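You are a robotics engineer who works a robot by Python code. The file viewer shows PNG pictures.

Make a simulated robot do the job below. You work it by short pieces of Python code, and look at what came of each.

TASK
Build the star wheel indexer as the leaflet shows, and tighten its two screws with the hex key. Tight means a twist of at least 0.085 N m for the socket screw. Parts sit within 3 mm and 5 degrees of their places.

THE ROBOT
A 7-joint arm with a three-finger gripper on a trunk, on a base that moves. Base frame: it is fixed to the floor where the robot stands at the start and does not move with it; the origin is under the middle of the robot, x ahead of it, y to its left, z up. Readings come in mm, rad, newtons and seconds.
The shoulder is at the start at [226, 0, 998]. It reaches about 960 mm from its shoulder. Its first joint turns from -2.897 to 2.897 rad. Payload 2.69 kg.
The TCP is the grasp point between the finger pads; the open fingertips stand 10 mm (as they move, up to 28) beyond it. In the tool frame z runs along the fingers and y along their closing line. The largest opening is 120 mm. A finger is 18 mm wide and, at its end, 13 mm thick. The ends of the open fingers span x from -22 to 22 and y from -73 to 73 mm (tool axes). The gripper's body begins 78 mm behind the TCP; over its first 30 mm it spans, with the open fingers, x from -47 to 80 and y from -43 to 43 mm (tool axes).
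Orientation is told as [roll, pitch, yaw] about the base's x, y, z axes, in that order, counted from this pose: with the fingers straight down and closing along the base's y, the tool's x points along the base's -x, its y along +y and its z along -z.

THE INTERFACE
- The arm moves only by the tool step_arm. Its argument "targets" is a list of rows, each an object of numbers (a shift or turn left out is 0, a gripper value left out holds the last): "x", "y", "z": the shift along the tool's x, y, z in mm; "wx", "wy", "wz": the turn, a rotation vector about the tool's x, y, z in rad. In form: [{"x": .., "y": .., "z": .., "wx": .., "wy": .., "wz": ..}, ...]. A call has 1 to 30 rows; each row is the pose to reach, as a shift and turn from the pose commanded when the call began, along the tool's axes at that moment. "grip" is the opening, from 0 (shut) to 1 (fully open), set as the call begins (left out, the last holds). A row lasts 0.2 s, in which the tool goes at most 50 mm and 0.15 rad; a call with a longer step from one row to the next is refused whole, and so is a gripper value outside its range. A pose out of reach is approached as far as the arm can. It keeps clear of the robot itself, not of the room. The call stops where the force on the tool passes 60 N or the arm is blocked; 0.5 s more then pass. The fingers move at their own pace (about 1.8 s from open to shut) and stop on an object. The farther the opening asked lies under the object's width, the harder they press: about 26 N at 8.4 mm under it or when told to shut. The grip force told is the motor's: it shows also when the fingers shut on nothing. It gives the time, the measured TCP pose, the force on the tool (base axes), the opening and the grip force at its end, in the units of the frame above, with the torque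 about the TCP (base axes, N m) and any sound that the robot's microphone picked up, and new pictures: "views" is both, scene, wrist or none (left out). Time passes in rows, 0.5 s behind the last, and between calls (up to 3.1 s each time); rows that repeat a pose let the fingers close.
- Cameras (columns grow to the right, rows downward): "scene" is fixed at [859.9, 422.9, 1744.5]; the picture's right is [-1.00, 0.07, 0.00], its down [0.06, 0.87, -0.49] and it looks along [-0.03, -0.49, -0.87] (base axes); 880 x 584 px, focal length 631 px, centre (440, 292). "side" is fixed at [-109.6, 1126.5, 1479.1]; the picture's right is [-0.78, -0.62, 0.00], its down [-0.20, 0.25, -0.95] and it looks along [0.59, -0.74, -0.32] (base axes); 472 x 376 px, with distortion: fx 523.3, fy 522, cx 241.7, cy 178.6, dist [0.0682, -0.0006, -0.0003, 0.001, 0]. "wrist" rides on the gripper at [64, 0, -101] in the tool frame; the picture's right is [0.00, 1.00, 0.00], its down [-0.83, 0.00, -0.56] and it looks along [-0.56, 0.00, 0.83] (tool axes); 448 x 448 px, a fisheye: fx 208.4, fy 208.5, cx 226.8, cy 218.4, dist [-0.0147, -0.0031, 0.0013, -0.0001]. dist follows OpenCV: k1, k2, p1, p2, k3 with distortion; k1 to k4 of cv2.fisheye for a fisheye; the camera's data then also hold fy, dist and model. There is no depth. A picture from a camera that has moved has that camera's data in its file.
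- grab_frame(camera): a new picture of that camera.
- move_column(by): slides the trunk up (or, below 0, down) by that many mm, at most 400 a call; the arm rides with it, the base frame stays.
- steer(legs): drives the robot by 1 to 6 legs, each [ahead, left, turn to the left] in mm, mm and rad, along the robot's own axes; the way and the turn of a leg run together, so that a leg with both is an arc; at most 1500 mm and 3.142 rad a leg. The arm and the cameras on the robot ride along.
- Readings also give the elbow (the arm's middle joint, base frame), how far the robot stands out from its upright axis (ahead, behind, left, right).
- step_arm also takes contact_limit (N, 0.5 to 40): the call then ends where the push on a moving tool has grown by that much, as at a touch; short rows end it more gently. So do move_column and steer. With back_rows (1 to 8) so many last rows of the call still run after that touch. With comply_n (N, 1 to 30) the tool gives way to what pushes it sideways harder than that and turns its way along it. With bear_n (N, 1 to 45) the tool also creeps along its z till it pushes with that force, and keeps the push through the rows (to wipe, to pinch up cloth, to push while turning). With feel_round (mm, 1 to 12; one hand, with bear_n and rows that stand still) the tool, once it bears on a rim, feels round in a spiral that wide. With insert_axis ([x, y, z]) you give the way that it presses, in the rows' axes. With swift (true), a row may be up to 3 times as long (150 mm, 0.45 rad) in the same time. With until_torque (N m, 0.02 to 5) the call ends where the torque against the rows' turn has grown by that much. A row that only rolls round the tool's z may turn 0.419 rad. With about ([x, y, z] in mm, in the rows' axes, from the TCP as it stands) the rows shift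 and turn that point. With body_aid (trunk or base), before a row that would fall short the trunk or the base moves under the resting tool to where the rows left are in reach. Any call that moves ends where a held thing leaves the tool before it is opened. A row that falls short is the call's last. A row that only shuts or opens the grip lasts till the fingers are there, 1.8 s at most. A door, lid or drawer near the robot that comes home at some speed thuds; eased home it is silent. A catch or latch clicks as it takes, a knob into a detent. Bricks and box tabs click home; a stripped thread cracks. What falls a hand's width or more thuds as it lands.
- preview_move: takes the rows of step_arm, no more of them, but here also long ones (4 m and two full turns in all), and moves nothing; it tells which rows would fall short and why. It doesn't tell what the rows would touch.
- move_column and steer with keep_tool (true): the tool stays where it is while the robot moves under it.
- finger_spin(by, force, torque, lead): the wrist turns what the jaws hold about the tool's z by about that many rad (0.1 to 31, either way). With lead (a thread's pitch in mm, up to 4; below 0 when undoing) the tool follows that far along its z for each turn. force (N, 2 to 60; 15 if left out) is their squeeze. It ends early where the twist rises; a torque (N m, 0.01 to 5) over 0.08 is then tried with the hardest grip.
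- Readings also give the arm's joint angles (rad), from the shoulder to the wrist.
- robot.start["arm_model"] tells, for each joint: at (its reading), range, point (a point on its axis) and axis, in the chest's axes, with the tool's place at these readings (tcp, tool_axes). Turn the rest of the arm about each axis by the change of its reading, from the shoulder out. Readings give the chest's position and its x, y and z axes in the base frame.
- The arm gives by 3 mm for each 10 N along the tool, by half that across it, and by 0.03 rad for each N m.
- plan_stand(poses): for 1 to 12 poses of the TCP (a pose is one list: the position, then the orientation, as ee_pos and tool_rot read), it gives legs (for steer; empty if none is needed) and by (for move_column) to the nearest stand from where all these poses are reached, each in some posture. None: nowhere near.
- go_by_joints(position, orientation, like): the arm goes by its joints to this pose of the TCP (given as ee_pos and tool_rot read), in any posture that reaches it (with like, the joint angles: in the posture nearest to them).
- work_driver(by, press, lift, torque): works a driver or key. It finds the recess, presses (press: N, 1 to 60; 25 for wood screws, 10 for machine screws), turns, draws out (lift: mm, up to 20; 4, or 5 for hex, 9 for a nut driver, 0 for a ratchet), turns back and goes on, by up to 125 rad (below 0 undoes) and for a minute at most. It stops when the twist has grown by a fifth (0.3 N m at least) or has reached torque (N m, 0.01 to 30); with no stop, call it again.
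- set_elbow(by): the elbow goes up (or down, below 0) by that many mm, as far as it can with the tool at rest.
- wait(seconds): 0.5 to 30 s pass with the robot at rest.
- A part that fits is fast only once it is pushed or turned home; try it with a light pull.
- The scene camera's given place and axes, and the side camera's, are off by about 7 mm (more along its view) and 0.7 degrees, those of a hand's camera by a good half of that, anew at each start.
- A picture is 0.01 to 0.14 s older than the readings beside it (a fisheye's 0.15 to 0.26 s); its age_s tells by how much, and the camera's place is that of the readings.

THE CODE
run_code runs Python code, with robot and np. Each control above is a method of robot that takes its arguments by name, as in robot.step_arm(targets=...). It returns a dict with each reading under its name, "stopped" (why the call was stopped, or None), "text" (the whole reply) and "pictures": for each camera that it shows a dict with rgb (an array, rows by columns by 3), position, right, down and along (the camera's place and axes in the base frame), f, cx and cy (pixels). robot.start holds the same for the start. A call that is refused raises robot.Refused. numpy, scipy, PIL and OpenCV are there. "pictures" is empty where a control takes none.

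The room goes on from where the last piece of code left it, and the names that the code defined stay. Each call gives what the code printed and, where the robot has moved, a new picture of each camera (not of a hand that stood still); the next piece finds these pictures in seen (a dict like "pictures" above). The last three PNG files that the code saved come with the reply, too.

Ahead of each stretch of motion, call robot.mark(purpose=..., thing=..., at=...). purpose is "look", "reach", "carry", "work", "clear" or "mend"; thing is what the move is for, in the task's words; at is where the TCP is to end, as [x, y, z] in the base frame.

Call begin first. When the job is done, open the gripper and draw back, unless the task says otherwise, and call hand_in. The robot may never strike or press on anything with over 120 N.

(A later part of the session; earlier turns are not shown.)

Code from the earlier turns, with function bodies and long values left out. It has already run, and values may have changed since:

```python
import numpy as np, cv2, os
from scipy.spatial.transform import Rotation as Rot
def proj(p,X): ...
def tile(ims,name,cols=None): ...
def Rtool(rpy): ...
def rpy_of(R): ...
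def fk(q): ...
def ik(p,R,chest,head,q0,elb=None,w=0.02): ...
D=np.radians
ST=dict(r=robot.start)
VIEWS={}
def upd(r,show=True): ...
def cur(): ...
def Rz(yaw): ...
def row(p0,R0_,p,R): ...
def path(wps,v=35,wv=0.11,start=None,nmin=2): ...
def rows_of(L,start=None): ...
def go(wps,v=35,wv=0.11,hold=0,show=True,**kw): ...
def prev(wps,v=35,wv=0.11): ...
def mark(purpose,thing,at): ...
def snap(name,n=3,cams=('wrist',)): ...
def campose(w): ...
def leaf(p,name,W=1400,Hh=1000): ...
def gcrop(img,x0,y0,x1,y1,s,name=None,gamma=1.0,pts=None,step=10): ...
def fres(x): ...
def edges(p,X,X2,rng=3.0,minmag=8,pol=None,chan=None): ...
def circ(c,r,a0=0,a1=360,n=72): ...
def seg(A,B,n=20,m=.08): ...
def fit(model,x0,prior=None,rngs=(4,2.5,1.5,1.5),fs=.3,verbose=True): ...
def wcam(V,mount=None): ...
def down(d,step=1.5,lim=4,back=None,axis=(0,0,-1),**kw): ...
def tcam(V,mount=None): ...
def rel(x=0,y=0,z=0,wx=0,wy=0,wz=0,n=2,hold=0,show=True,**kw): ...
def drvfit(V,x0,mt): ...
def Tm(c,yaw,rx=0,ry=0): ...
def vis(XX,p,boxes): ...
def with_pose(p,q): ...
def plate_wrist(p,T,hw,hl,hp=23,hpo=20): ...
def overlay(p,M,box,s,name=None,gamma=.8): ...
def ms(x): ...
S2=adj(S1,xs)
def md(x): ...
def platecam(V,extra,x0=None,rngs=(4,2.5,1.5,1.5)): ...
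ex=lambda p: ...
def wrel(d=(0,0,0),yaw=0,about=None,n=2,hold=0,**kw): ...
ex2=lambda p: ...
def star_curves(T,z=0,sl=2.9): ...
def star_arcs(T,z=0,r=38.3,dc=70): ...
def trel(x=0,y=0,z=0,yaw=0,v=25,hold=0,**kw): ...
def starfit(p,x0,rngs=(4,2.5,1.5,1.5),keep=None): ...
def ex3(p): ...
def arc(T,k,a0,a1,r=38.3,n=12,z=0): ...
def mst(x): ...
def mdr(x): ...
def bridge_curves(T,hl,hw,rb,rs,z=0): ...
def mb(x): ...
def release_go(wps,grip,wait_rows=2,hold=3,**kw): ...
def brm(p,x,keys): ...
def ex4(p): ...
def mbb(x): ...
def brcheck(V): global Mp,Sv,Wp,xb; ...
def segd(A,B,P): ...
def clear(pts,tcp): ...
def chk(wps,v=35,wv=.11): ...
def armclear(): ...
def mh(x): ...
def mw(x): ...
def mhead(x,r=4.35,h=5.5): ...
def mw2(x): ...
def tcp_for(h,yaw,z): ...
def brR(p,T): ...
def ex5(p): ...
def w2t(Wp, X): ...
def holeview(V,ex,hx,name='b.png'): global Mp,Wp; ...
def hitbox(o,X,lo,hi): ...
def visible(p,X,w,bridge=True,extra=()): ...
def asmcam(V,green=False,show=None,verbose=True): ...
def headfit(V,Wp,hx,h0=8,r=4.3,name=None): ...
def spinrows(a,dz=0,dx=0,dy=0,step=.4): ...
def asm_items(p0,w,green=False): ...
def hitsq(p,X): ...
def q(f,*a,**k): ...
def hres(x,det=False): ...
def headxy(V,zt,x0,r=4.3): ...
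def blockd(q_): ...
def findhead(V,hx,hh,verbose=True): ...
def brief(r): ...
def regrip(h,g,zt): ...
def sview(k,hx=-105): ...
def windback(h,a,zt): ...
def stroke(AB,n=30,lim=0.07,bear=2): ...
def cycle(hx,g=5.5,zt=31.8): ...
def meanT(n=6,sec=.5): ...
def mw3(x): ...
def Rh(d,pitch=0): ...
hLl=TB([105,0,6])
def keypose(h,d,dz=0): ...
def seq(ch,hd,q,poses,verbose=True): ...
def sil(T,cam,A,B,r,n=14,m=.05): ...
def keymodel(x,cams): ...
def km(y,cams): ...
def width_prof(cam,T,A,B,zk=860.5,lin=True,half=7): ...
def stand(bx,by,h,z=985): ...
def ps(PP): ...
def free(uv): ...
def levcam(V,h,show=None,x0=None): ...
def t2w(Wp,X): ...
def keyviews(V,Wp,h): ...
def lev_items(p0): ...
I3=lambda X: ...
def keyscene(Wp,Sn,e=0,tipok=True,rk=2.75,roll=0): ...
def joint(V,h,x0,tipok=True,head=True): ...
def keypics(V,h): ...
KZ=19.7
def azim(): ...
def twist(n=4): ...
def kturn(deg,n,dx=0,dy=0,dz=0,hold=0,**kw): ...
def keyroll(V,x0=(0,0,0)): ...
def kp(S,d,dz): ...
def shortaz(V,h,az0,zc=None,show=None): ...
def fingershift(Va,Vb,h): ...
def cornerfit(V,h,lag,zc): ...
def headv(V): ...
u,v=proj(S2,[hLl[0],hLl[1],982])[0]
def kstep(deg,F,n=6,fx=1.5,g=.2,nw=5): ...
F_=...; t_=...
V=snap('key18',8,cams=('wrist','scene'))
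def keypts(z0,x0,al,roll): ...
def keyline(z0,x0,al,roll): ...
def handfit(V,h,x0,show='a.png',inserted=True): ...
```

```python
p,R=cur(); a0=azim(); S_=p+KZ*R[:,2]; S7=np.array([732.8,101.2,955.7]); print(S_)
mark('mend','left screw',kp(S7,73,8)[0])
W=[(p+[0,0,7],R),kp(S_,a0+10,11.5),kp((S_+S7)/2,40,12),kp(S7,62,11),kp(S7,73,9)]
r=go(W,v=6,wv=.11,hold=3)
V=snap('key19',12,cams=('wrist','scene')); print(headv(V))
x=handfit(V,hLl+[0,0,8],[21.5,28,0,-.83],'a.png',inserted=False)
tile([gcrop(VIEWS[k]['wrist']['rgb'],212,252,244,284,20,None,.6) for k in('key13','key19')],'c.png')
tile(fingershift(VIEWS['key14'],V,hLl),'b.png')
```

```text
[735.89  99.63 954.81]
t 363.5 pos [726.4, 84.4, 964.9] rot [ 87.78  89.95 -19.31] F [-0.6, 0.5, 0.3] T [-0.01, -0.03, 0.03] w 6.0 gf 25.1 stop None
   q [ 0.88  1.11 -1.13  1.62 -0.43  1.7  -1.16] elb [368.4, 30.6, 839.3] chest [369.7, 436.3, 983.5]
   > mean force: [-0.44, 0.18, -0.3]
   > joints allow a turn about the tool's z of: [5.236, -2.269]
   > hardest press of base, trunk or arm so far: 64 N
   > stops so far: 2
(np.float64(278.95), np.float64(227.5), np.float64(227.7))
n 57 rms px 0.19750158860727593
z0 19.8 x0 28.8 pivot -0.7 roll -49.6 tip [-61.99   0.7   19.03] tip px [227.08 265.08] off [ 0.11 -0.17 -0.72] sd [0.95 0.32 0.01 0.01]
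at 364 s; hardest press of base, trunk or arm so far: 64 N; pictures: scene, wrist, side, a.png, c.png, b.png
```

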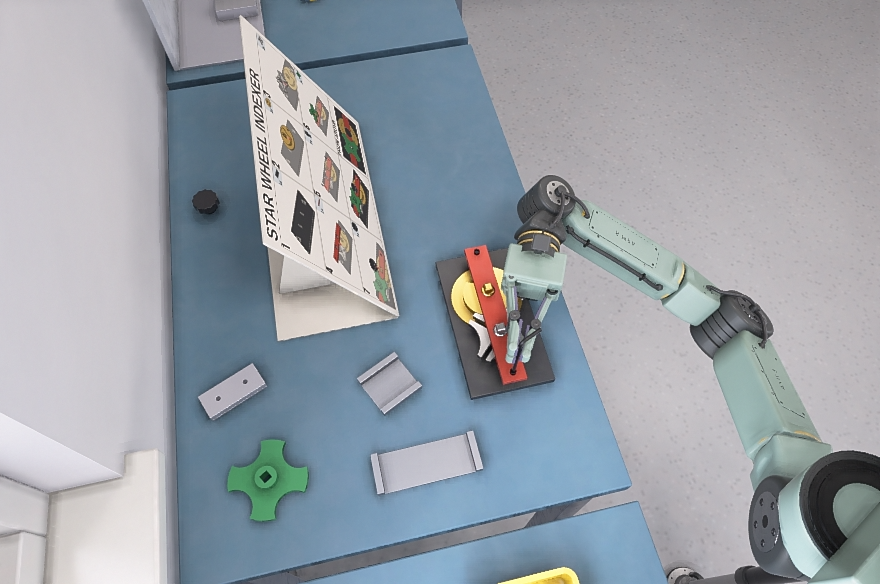

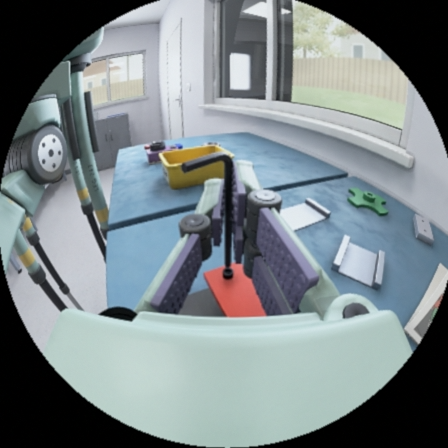

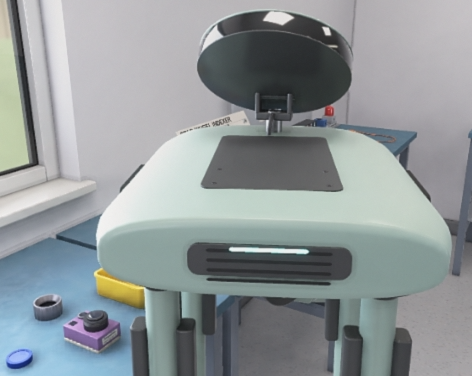

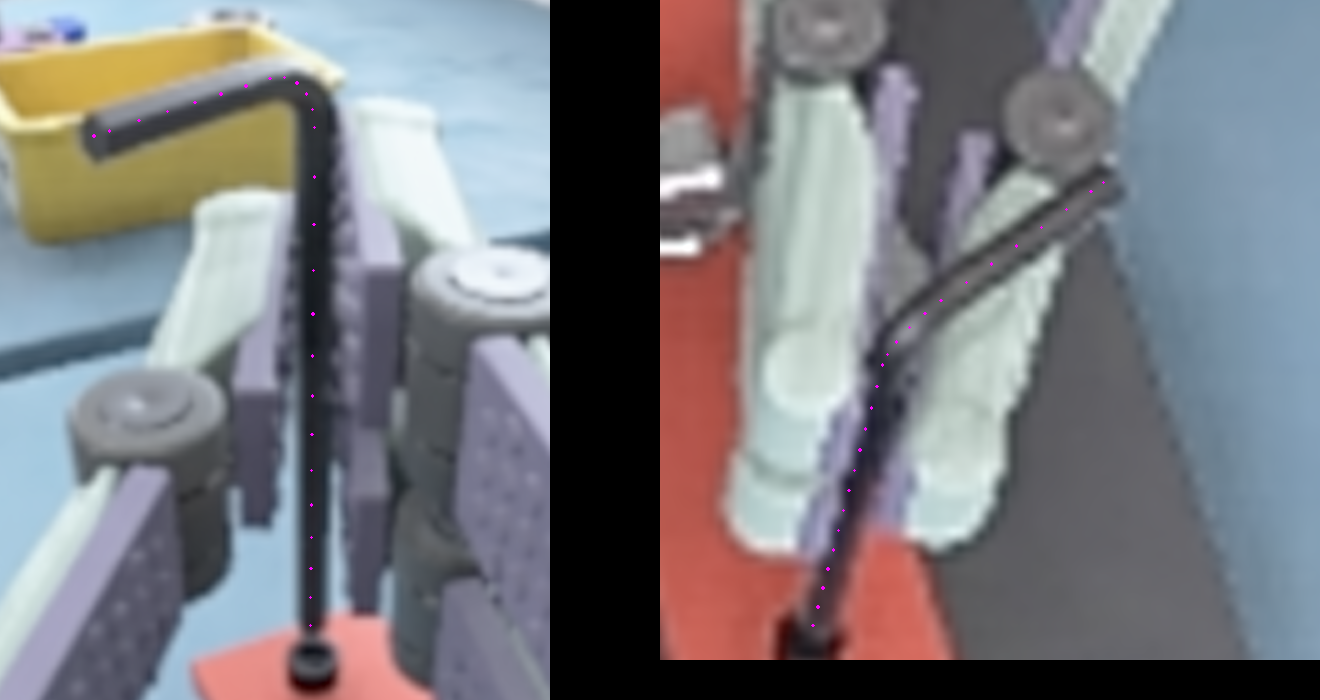

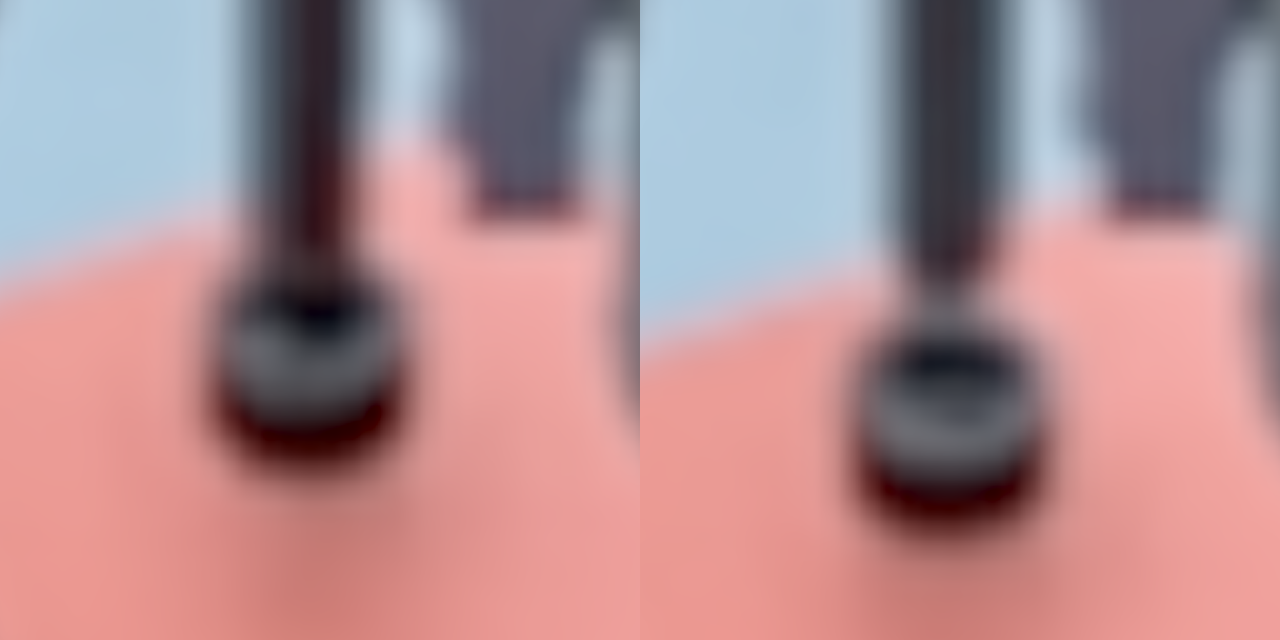

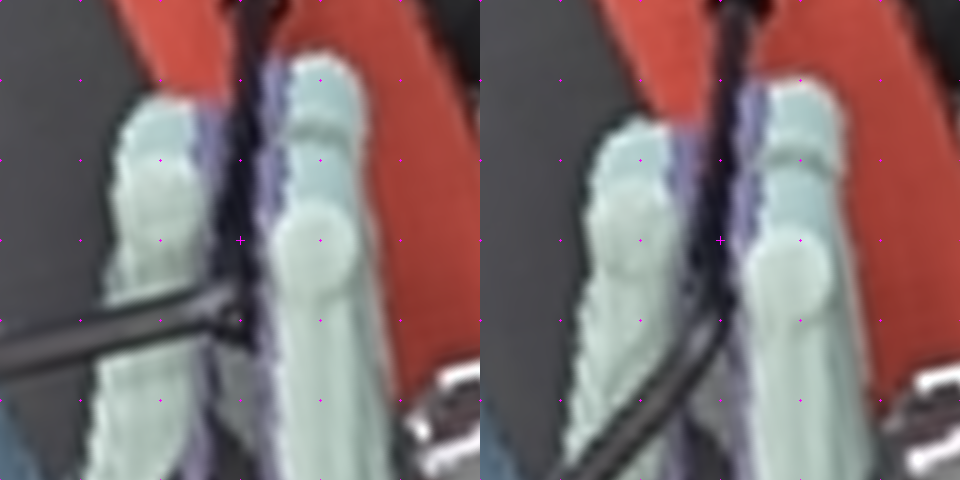

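```python
T=[dict(x=-2,z=-.2),dict(x=-4,z=-.3),dict(x=-5.5,z=-.3)]+[dict(x=-5.5-.75*i,z=-.3) for i in range(1,9)]
r=upd(robot.step_arm(targets=T,contact_limit=4))
t_,F_=twist(2)
V=snap('key20',10,cams=('wrist','scene')); keypics(V,hLl); print(headv(V))
x=handfit(V,hLl,[20.5,28.5,0,-.85],'a.png')
```

```text
t 365.6 pos [726.9, 83.3, 959.4] rot [143.7   89.84  36.61] F [0.5, 1.7, 0.2] T [0.06, 0.02, -0.02] w 5.5 gf 24.7 stop stopped in row 8: the force on the tool changed by as much as was asked; the commanded pose now lies on the row's line, as far along as the tool got
   q [ 0.88  1.1  -1.14  1.62 -0.44  1.7  -1.16] elb [363.9, 30.0, 830.9] chest [369.7, 436.4, 983.5]
   > joints allow a turn about the tool's z of: [5.236, -2.269]
   > hardest press of base, trunk or arm so far: 64 N
   > stops so far: 2
   > stopped in row 8: the force on the tool changed by as much as was asked; the commanded pose now lies on the row's line, as far along as the tool got
d 72.8 twist [0.   0.02] mean 0.009 F hand [0.15 0.48 0.99] T hand [-0.    0.1  -0.01] w 5.5 gf 25.4 pos [726.9  83.3 959.4]
(np.float64(272.2), np.float64(227.73), np.float64(227.68))
n 56 rms px 0.20846496938035922
z0 20.3 x0 28.9 pivot -0.1 roll -49.1 tip [-61.9    0.7   20.21] tip px [227.08 264.  ] off [ 0.05 -0.08  0.06] sd [1.01 0.31 0.01 0.01]
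at 367 s; hardest press of base, trunk or arm so far: 64 N; pictures: scene, wrist, side, b.png, a.png
```

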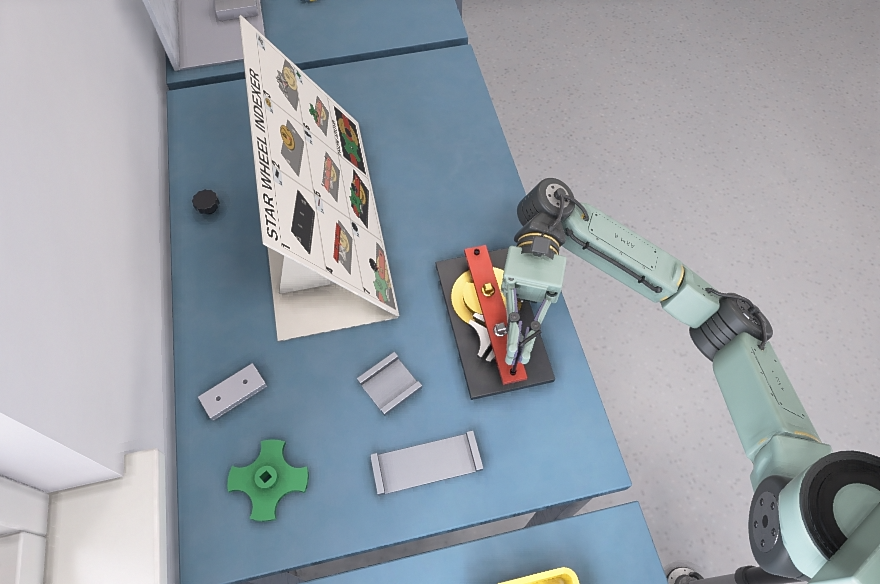

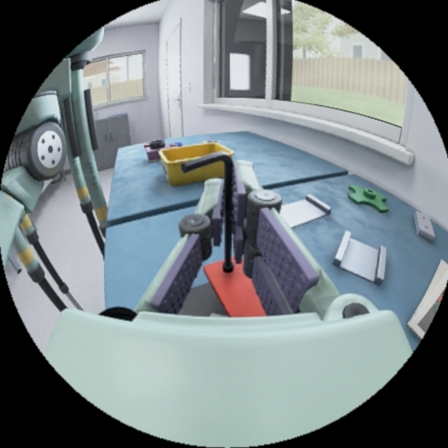

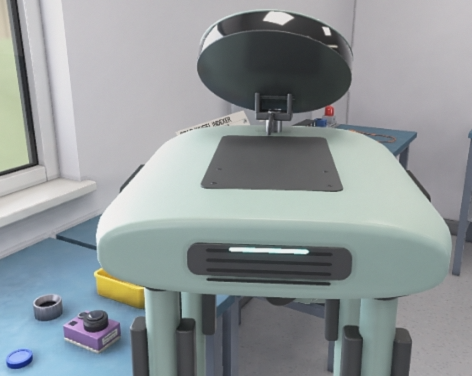

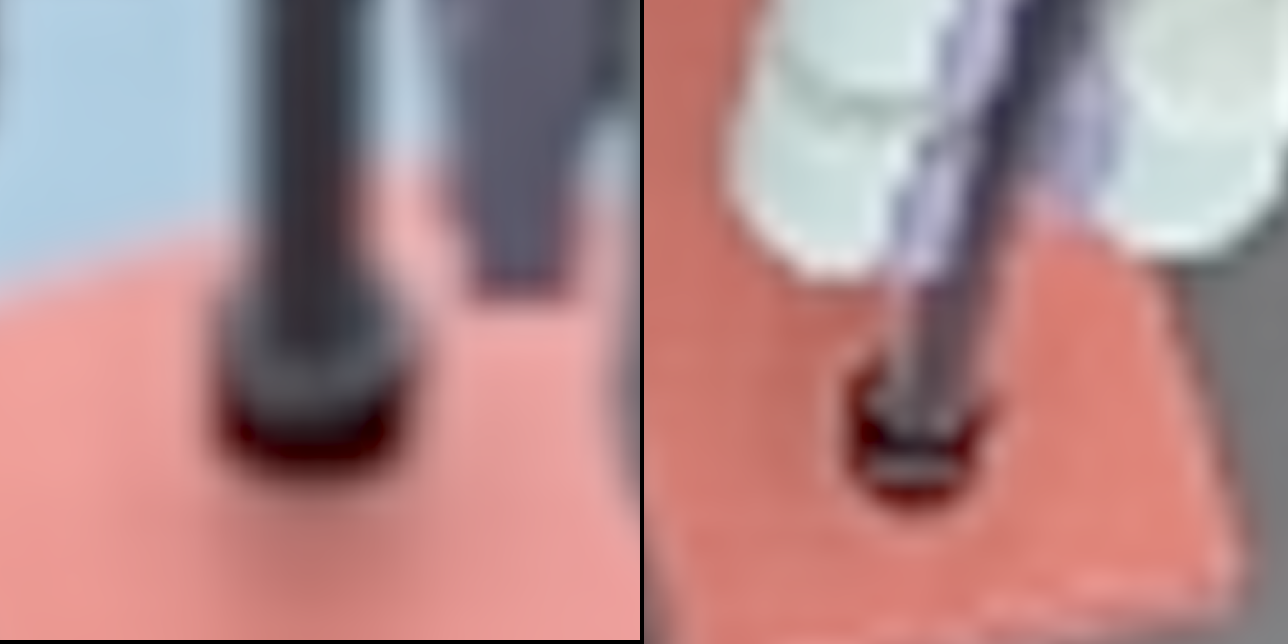

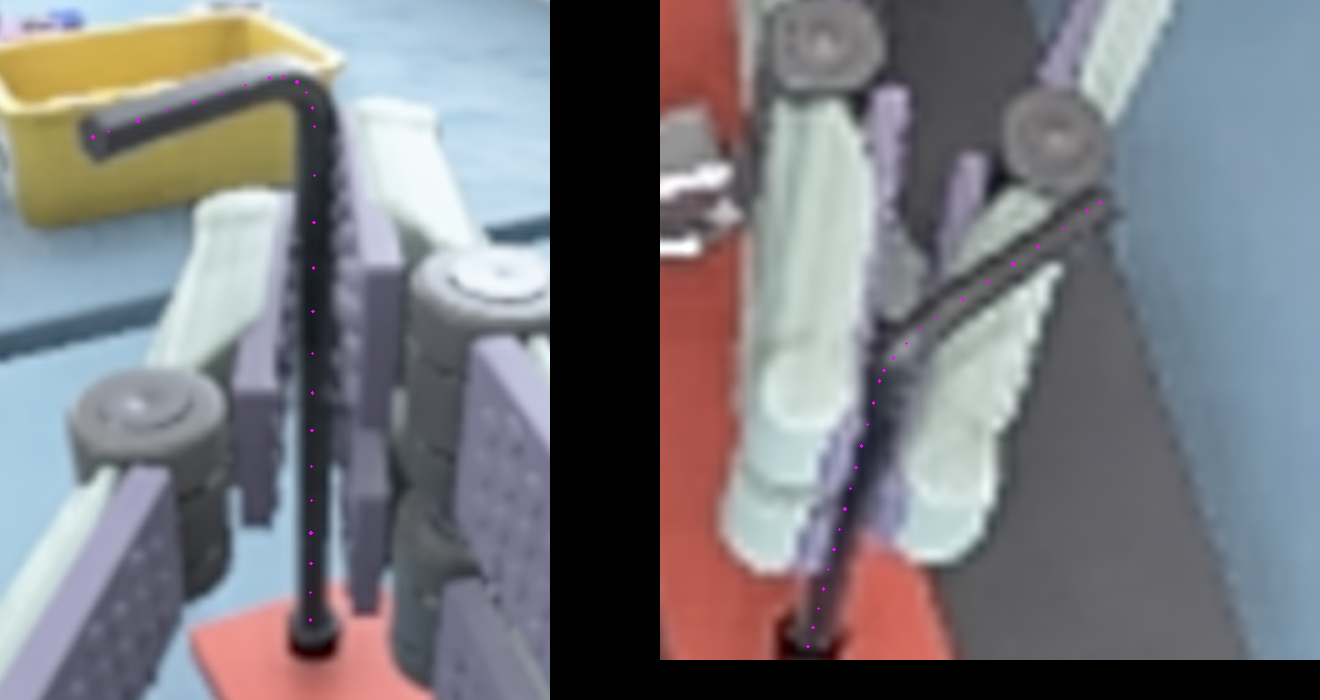

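```python
T=[dict(x=-.45*i,z=min(.35,.15*i),y=min(.15,.1*i),wx=float(-D(.4)*i)) for i in range(1,8)]
r=upd(robot.step_arm(targets=T,about=[0,0,KZ],contact_limit=8))
t_,F_=twist(2)
V=snap('key21',10,cams=('wrist','scene')); keypics(V,hLl); print(headv(V))
```

```text
t 368.2 pos [725.6, 84.1, 955.5] rot [ 23.49  89.84 -86.46] F [2.4, 0.3, 0.6] T [0.08, -0.14, -0.03] w 5.5 gf 25.4 stop None
   q [ 0.92  1.08 -1.15  1.66 -0.46  1.66 -1.16] elb [356.9, 36.1, 831.5] chest [369.8, 436.4, 983.5]
   > joints allow a turn about the tool's z of: [5.236, -2.269]
   > hardest press of base, trunk or arm so far: 64 N
   > stops so far: 2
d 70.2 twist [0.02 0.02] mean 0.02 F hand [0.95 2.27 2.09] T hand [-0.03  0.13 -0.1 ] w 5.5 gf 25.1 pos [725.6  84.1 955.4]
(np.float64(271.0), np.float64(227.5), np.float64(227.83))
at 369 s; hardest press of base, trunk or arm so far: 64 N; pictures: scene, wrist, side, b.png
```

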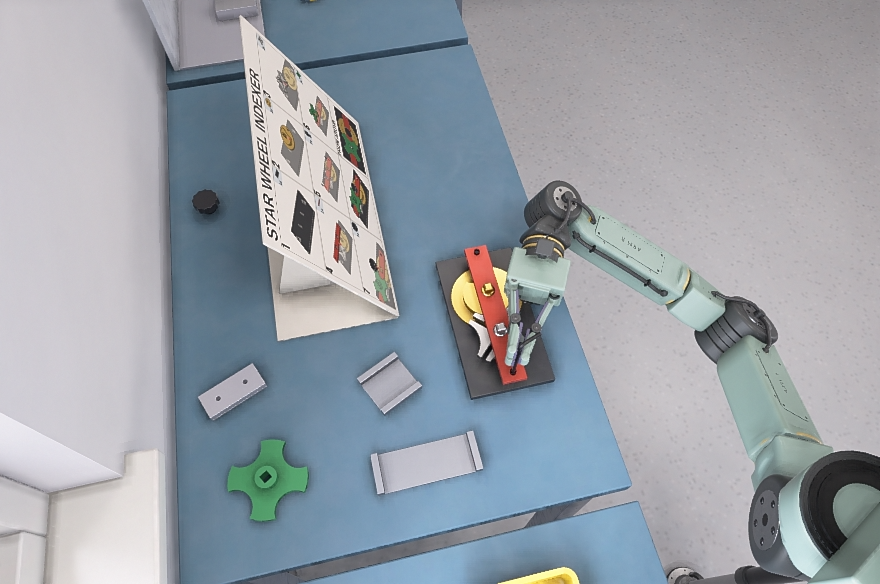

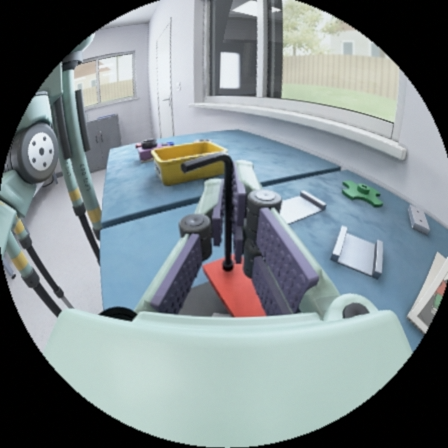

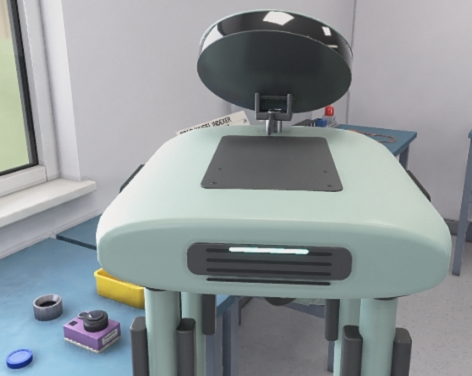

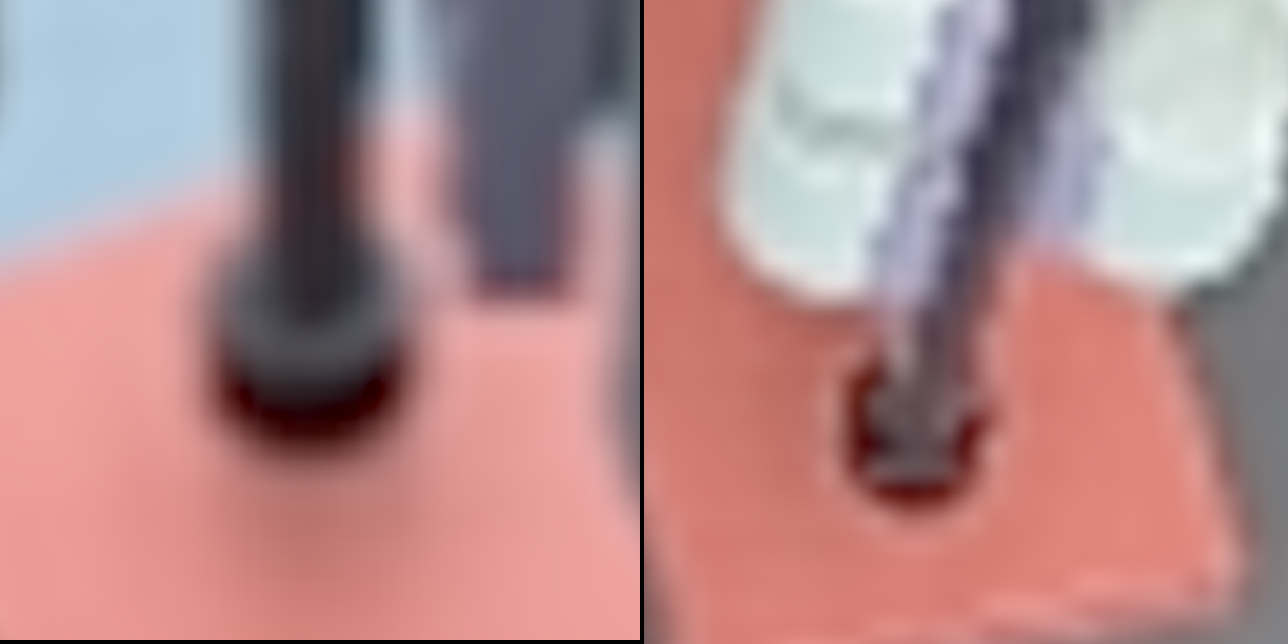

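```python
KZ=19.0; PIT=0.
def pitch_now(): R=cur()[1]; return round(float(np.degrees(np.arcsin(-R[2,2]))),1)
def Lax(R):   # level axes of the hand: up, side (tool y), forward
    y=R[:,1].copy(); y[2]=0; y/=np.linalg.norm(y); x=np.array([0,0,1.]); return np.c_[x,y,np.cross(x,y)]
def twist(n=4):
    R_=[robot.wait(seconds=.5) for _ in range(n)]; ST['r']=R_[-1]; p,R=cur(); A=Lax(R)
    T_=np.array([x['ft_torque'] for x in R_]); F_=np.array([x['force'] for x in R_]); t=T_[:,2]-np.cross(KZ/1000*R[:,2],F_)[:,2]
    print('d',azim(),'pitch',pitch_now(),'twist',t.round(3),'mean',t.mean().round(3),'F up,side,fwd',(A.T@F_.mean(0)).round(2),'T',(A.T@T_.mean(0)).round(3),'w',R_[-1]['width'],'pos',p); return t.mean(),A.T@F_.mean(0)
def kmove(deg,dp=0,d=(0,0,0),n=10,ramp=3,**kw):
    p,R=cur(); R=Rh(azim(),-PIT); A=Lax(R); T=[]
    for i in range(1,n+1):
        t=i/n; Q=Rot.from_euler('z',-D(deg)*t).as_matrix(); w=Rot.from_matrix(R.T@Q@R@Rot.from_euler('y',-D(dp)*t).as_matrix()).as_rotvec(); s=R.T@A@np.array(d,float)*min(1,i/ramp)
        T.append(dict(zip(('x','y','z','wx','wy','wz'),map(float,np.r_[s,w]))))
    r=robot.step_arm(targets=T,about=[0,0,KZ],**kw); ST['r']=r; print('t',r['time_s'],'q',np.round(r['joint angles'],2),'blk',blockd(r['joint angles']),[l for l in r['text'].split('\n') if l.startswith(('stopped','sound','heard','row'))],r['stopped']); return r
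mark('work','left screw',cur()[0])
r=kmove(14,9,(-.5,.8,.5),n=14,contact_limit=9); PIT=pitch_now() if r['stopped'] else 9.
t_,F_=twist(2)
V=snap('key22',10,cams=('wrist','scene'))
x=handfit(V,hLl,[20.5,28.5,D(8),D(-58)],'a.png')
u,v=proj(S2,hLl)[0]; tile([gcrop(V['wrist']['rgb'],208,235,248,280,14,None,.6),gcrop(V['scene']['rgb'],u-12,v-18,u+16,v+10,22,None,.6)],'b.png')
```

```text
t 372.5 q [ 1.07  1.11 -1.15  1.85 -0.61  1.47 -1.05] blk 139.9 [] None
d 56.4 pitch 8.9 twist [0.   0.02] mean 0.011 F up,side,fwd [1.   0.07 2.87] T [ 0.01  0.22 -0.03] w 5.5 pos [722.7  86.1 959.4]
n 52 rms px 0.19538274816489862
z0 20.4 x0 27.8 pivot 6.9 roll -63.4 tip [-62.47   0.7   28.26] tip px [227.05 257.79] off [-0.03  0.05 -0.04] sd [1.23 0.42 0.01 0.01]
at 373 s; hardest press of base, trunk or arm so far: 64 N; pictures: scene, wrist, side, a.png, b.png
```

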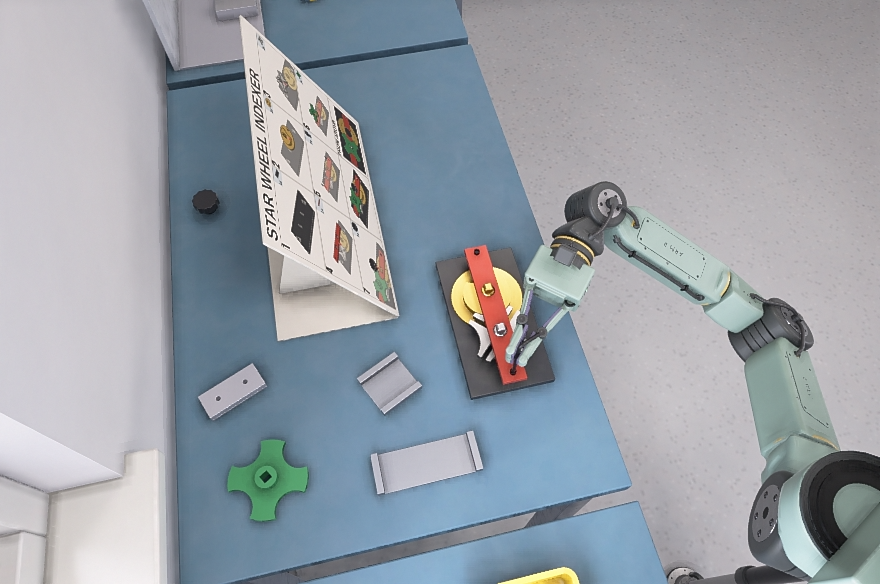

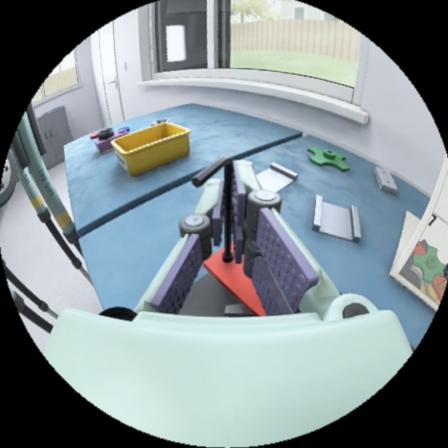

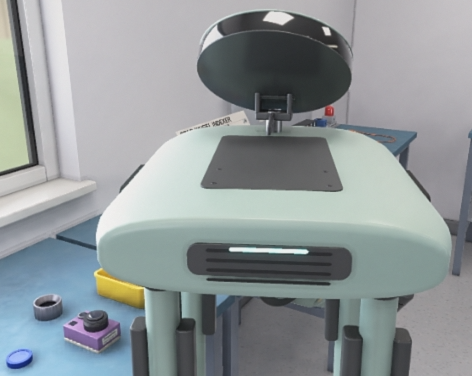

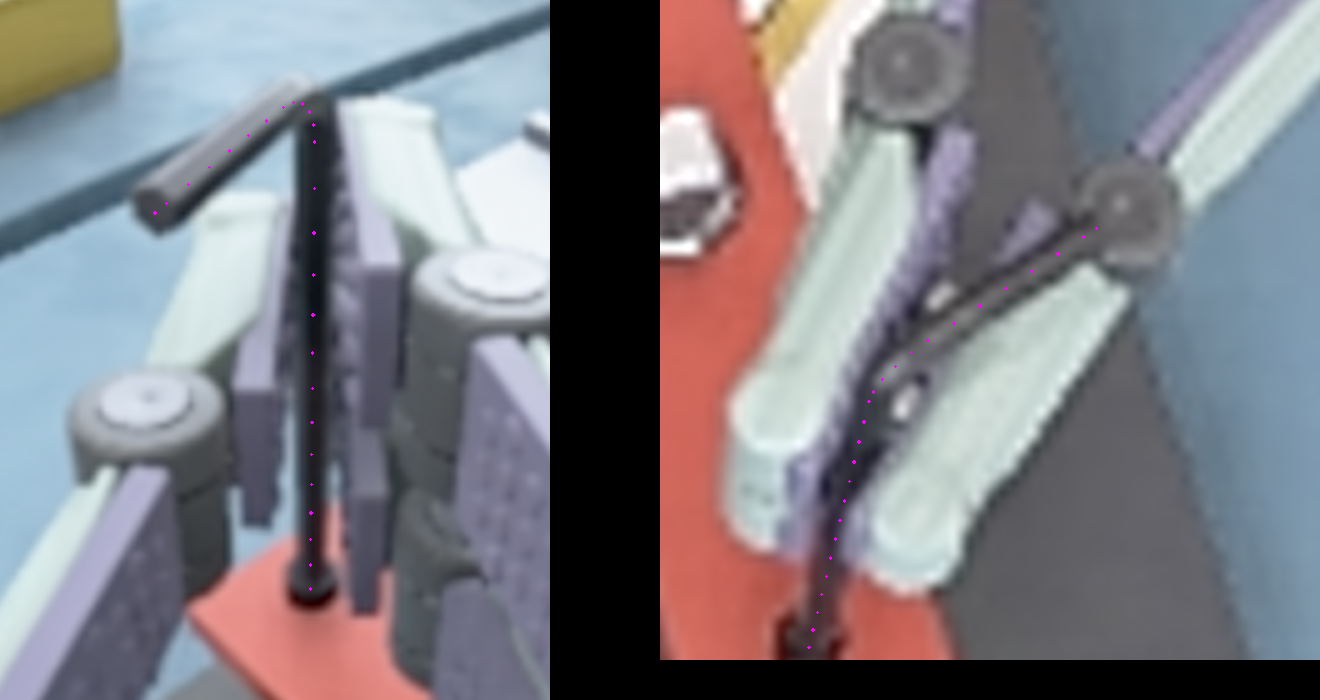

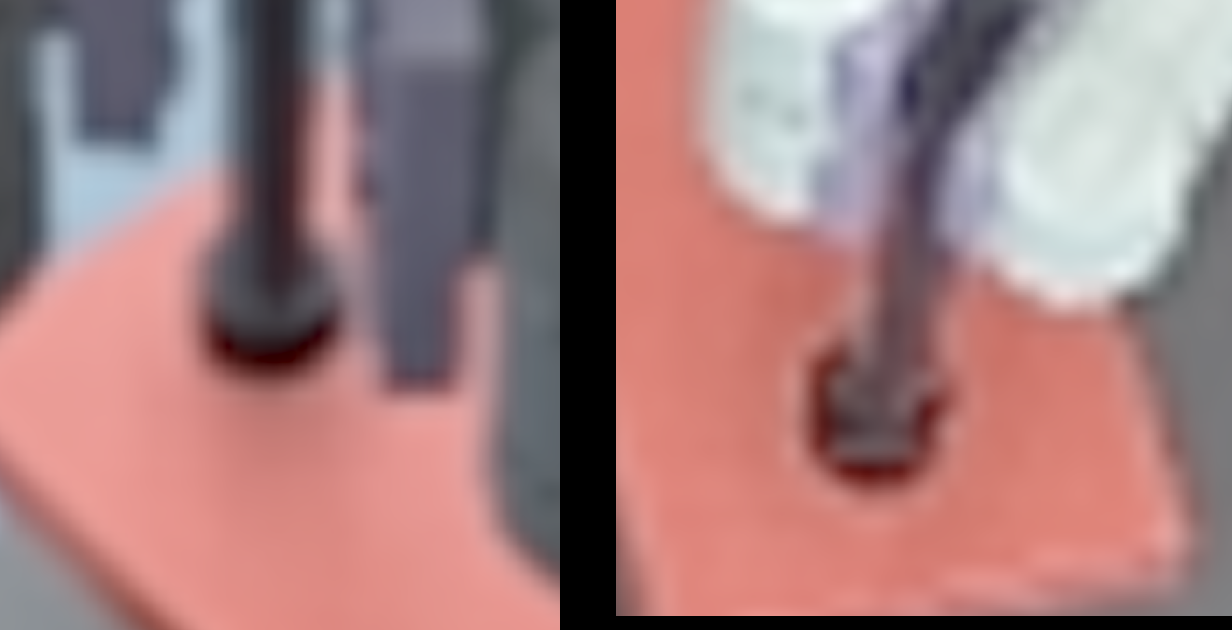

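```python
r=kmove(15,12,(-.6,.3,0),n=16,contact_limit=9); PIT=pitch_now() if r['stopped'] else 21.
t_,F_=twist(2)
V=snap('key23',10,cams=('wrist','scene'))
x=handfit(V,hLl,[20.5,28,D(20),D(-78)],'a.png')
u,v=proj(S2,hLl)[0]; tile([gcrop(V['wrist']['rgb'],208,225,248,270,14,None,.6),gcrop(V['scene']['rgb'],u-12,v-18,u+16,v+10,22,None,.6)],'b.png')
```

```text
t 376.9 q [ 1.22  1.23 -1.17  2.06 -0.79  1.26 -0.85] blk 127.8 [] None
d 41.0 pitch 20.8 twist [-0.07  0.  ] mean -0.031 F up,side,fwd [0.5  2.5  3.99] T [-0.07  0.28 -0.14] w 5.3 pos [721.5  91.2 960.5]
n 30 rms px 0.2863195716809417
z0 21.9 x0 28.2 pivot 20.2 roll -81.2 tip [-58.64   0.7   44.35] tip px [227.04 242.5 ] off [ 0.02 -0.03  0.03] sd [1.94 0.68 0.02 0.  ]
at 378 s; hardest press of base, trunk or arm so far: 64 N; pictures: scene, wrist, side, a.png, b.png
```

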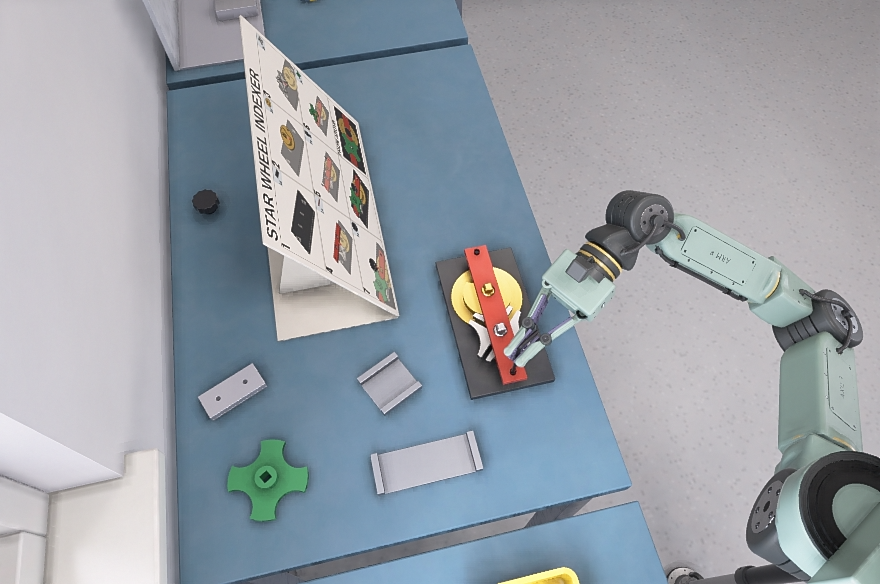

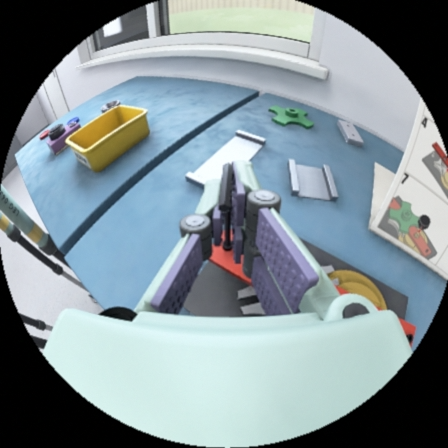

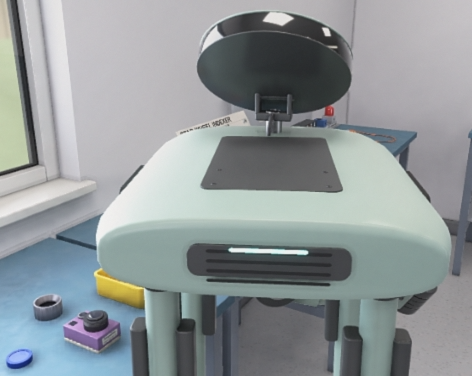

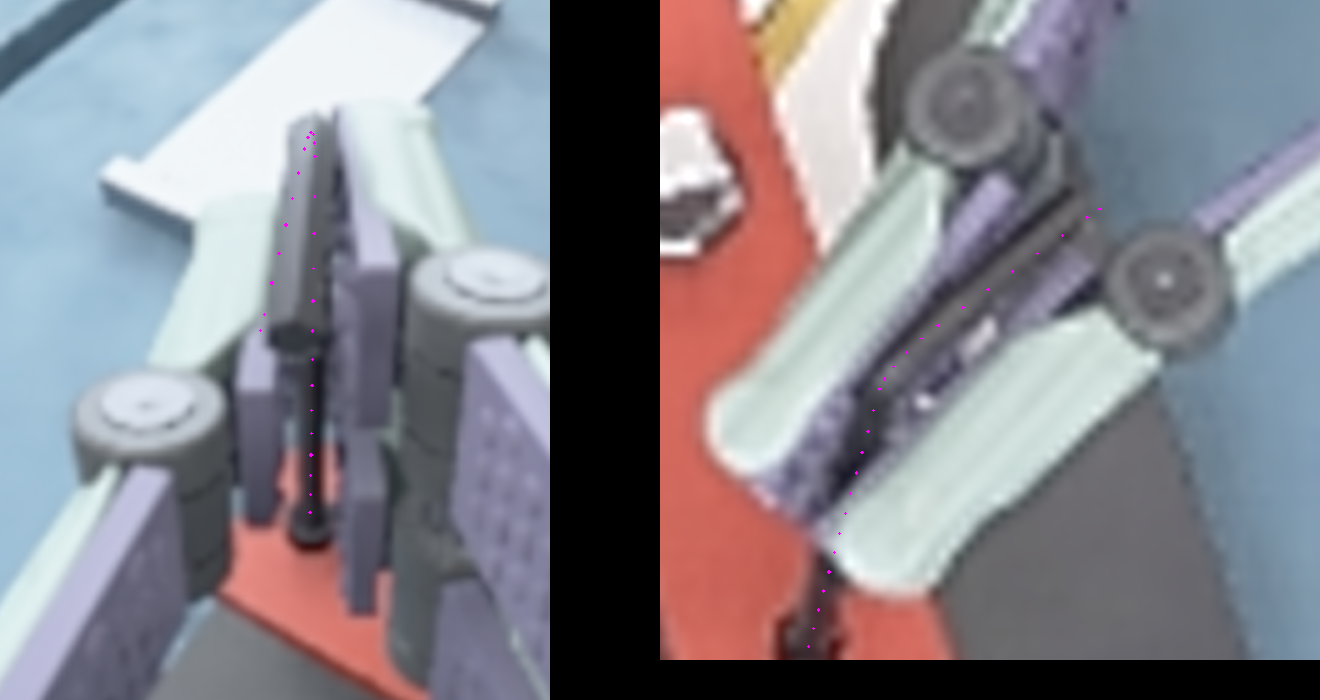

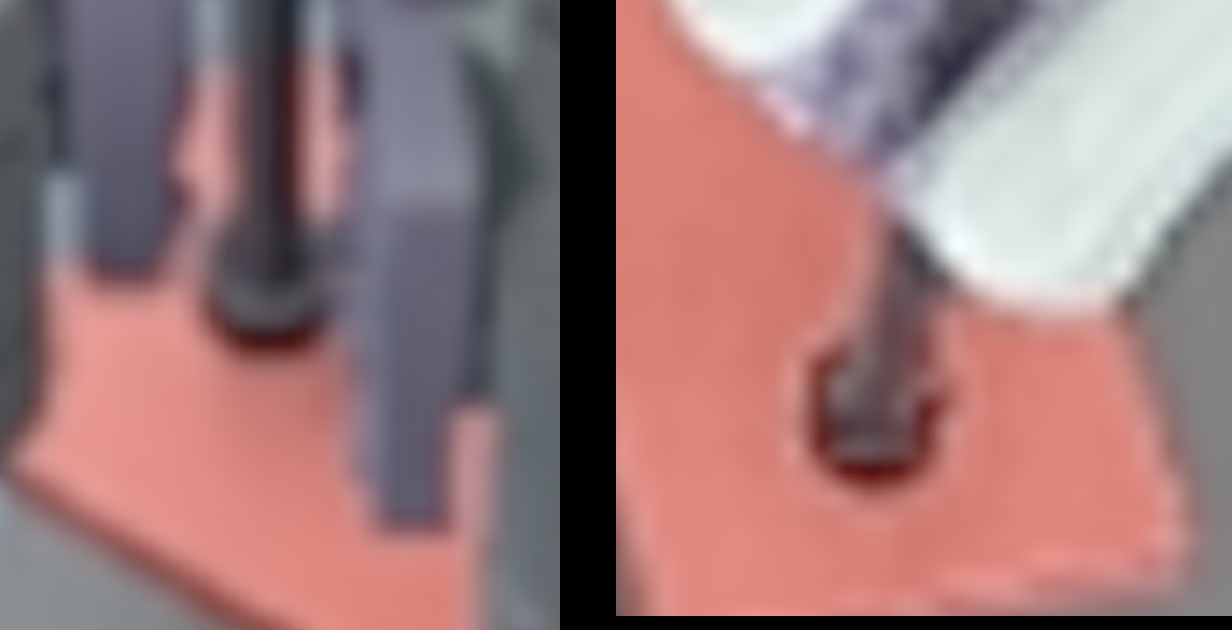

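```python
r=kmove(20,0,(-.7,.9,1.0),n=16,until_torque=.2,contact_limit=9)
t_,F_=twist(4)
V=snap('key24',10,cams=('wrist','scene'))
def keyview(V,h):
    uu,vv=proj(S2,[h[0],h[1],975])[0]
    tile([gcrop(V['wrist']['rgb'],185,150,275,270,6,None,.7),gcrop(V['scene']['rgb'],uu-20,vv-30,uu+40,vv+35,11,None,.8)],'a.png')
keyview(V,hLl)
```

```text
t 381.5 q [ 1.41  1.26 -1.22  2.31 -1.    0.96 -0.56] blk 122.1 [] None
d 21.3 pitch 20.9 twist [0.07 0.04 0.04 0.05] mean 0.051 F up,side,fwd [0.   0.76 1.12] T [ 0.04  0.1  -0.05] w 4.8 pos [718.2  93.4 960.3]
at 384 s; hardest press of base, trunk or arm so far: 64 N; pictures: scene, wrist, side, a.png
```

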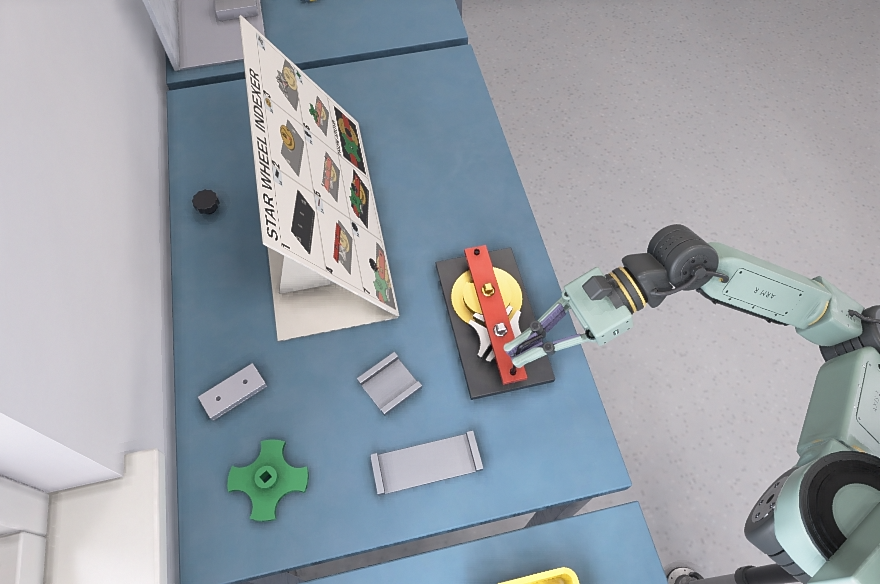

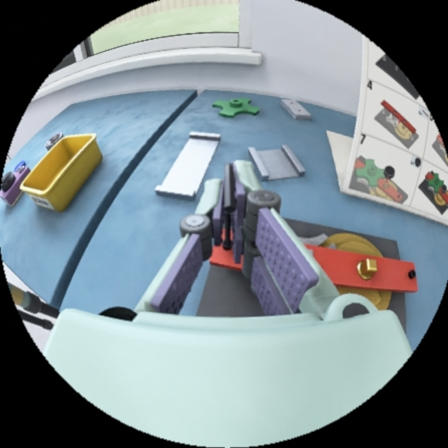

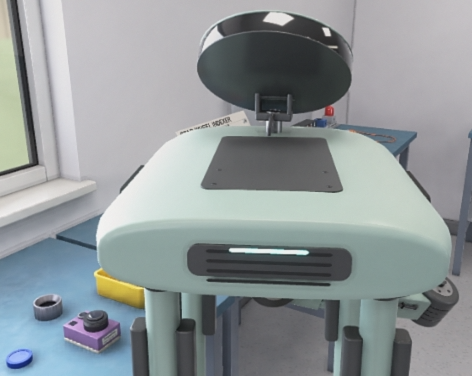

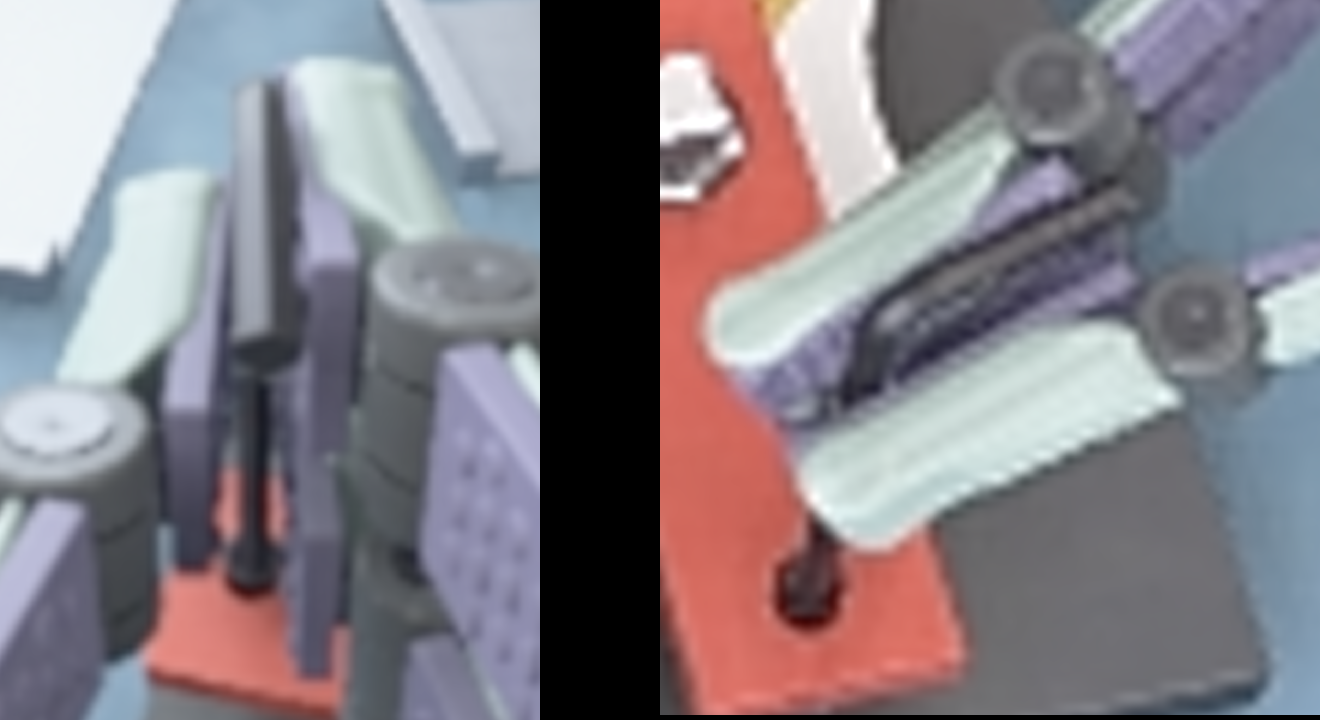

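```python
r=kmove(13,0,(-.9,.6,.7),n=14,ramp=6,until_torque=.14,contact_limit=10)
t_,F_=twist(5)
V=snap('key25',10,cams=('wrist','scene')); keyview(V,hLl)
```

```text
t 387.4 q [ 1.52  1.36 -1.27  2.47 -1.22  0.74 -0.26] blk 112.6 [] None
d 8.1 pitch 20.9 twist [0.1  0.08 0.12 0.06 0.14] mean 0.1 F up,side,fwd [5.64 2.03 0.59] T [ 0.06  0.16 -0.1 ] w 4.8 pos [717.1  97.4 960.7]
at 390 s; hardest press of base, trunk or arm so far: 64 N; pictures: scene, wrist, side, a.png
```

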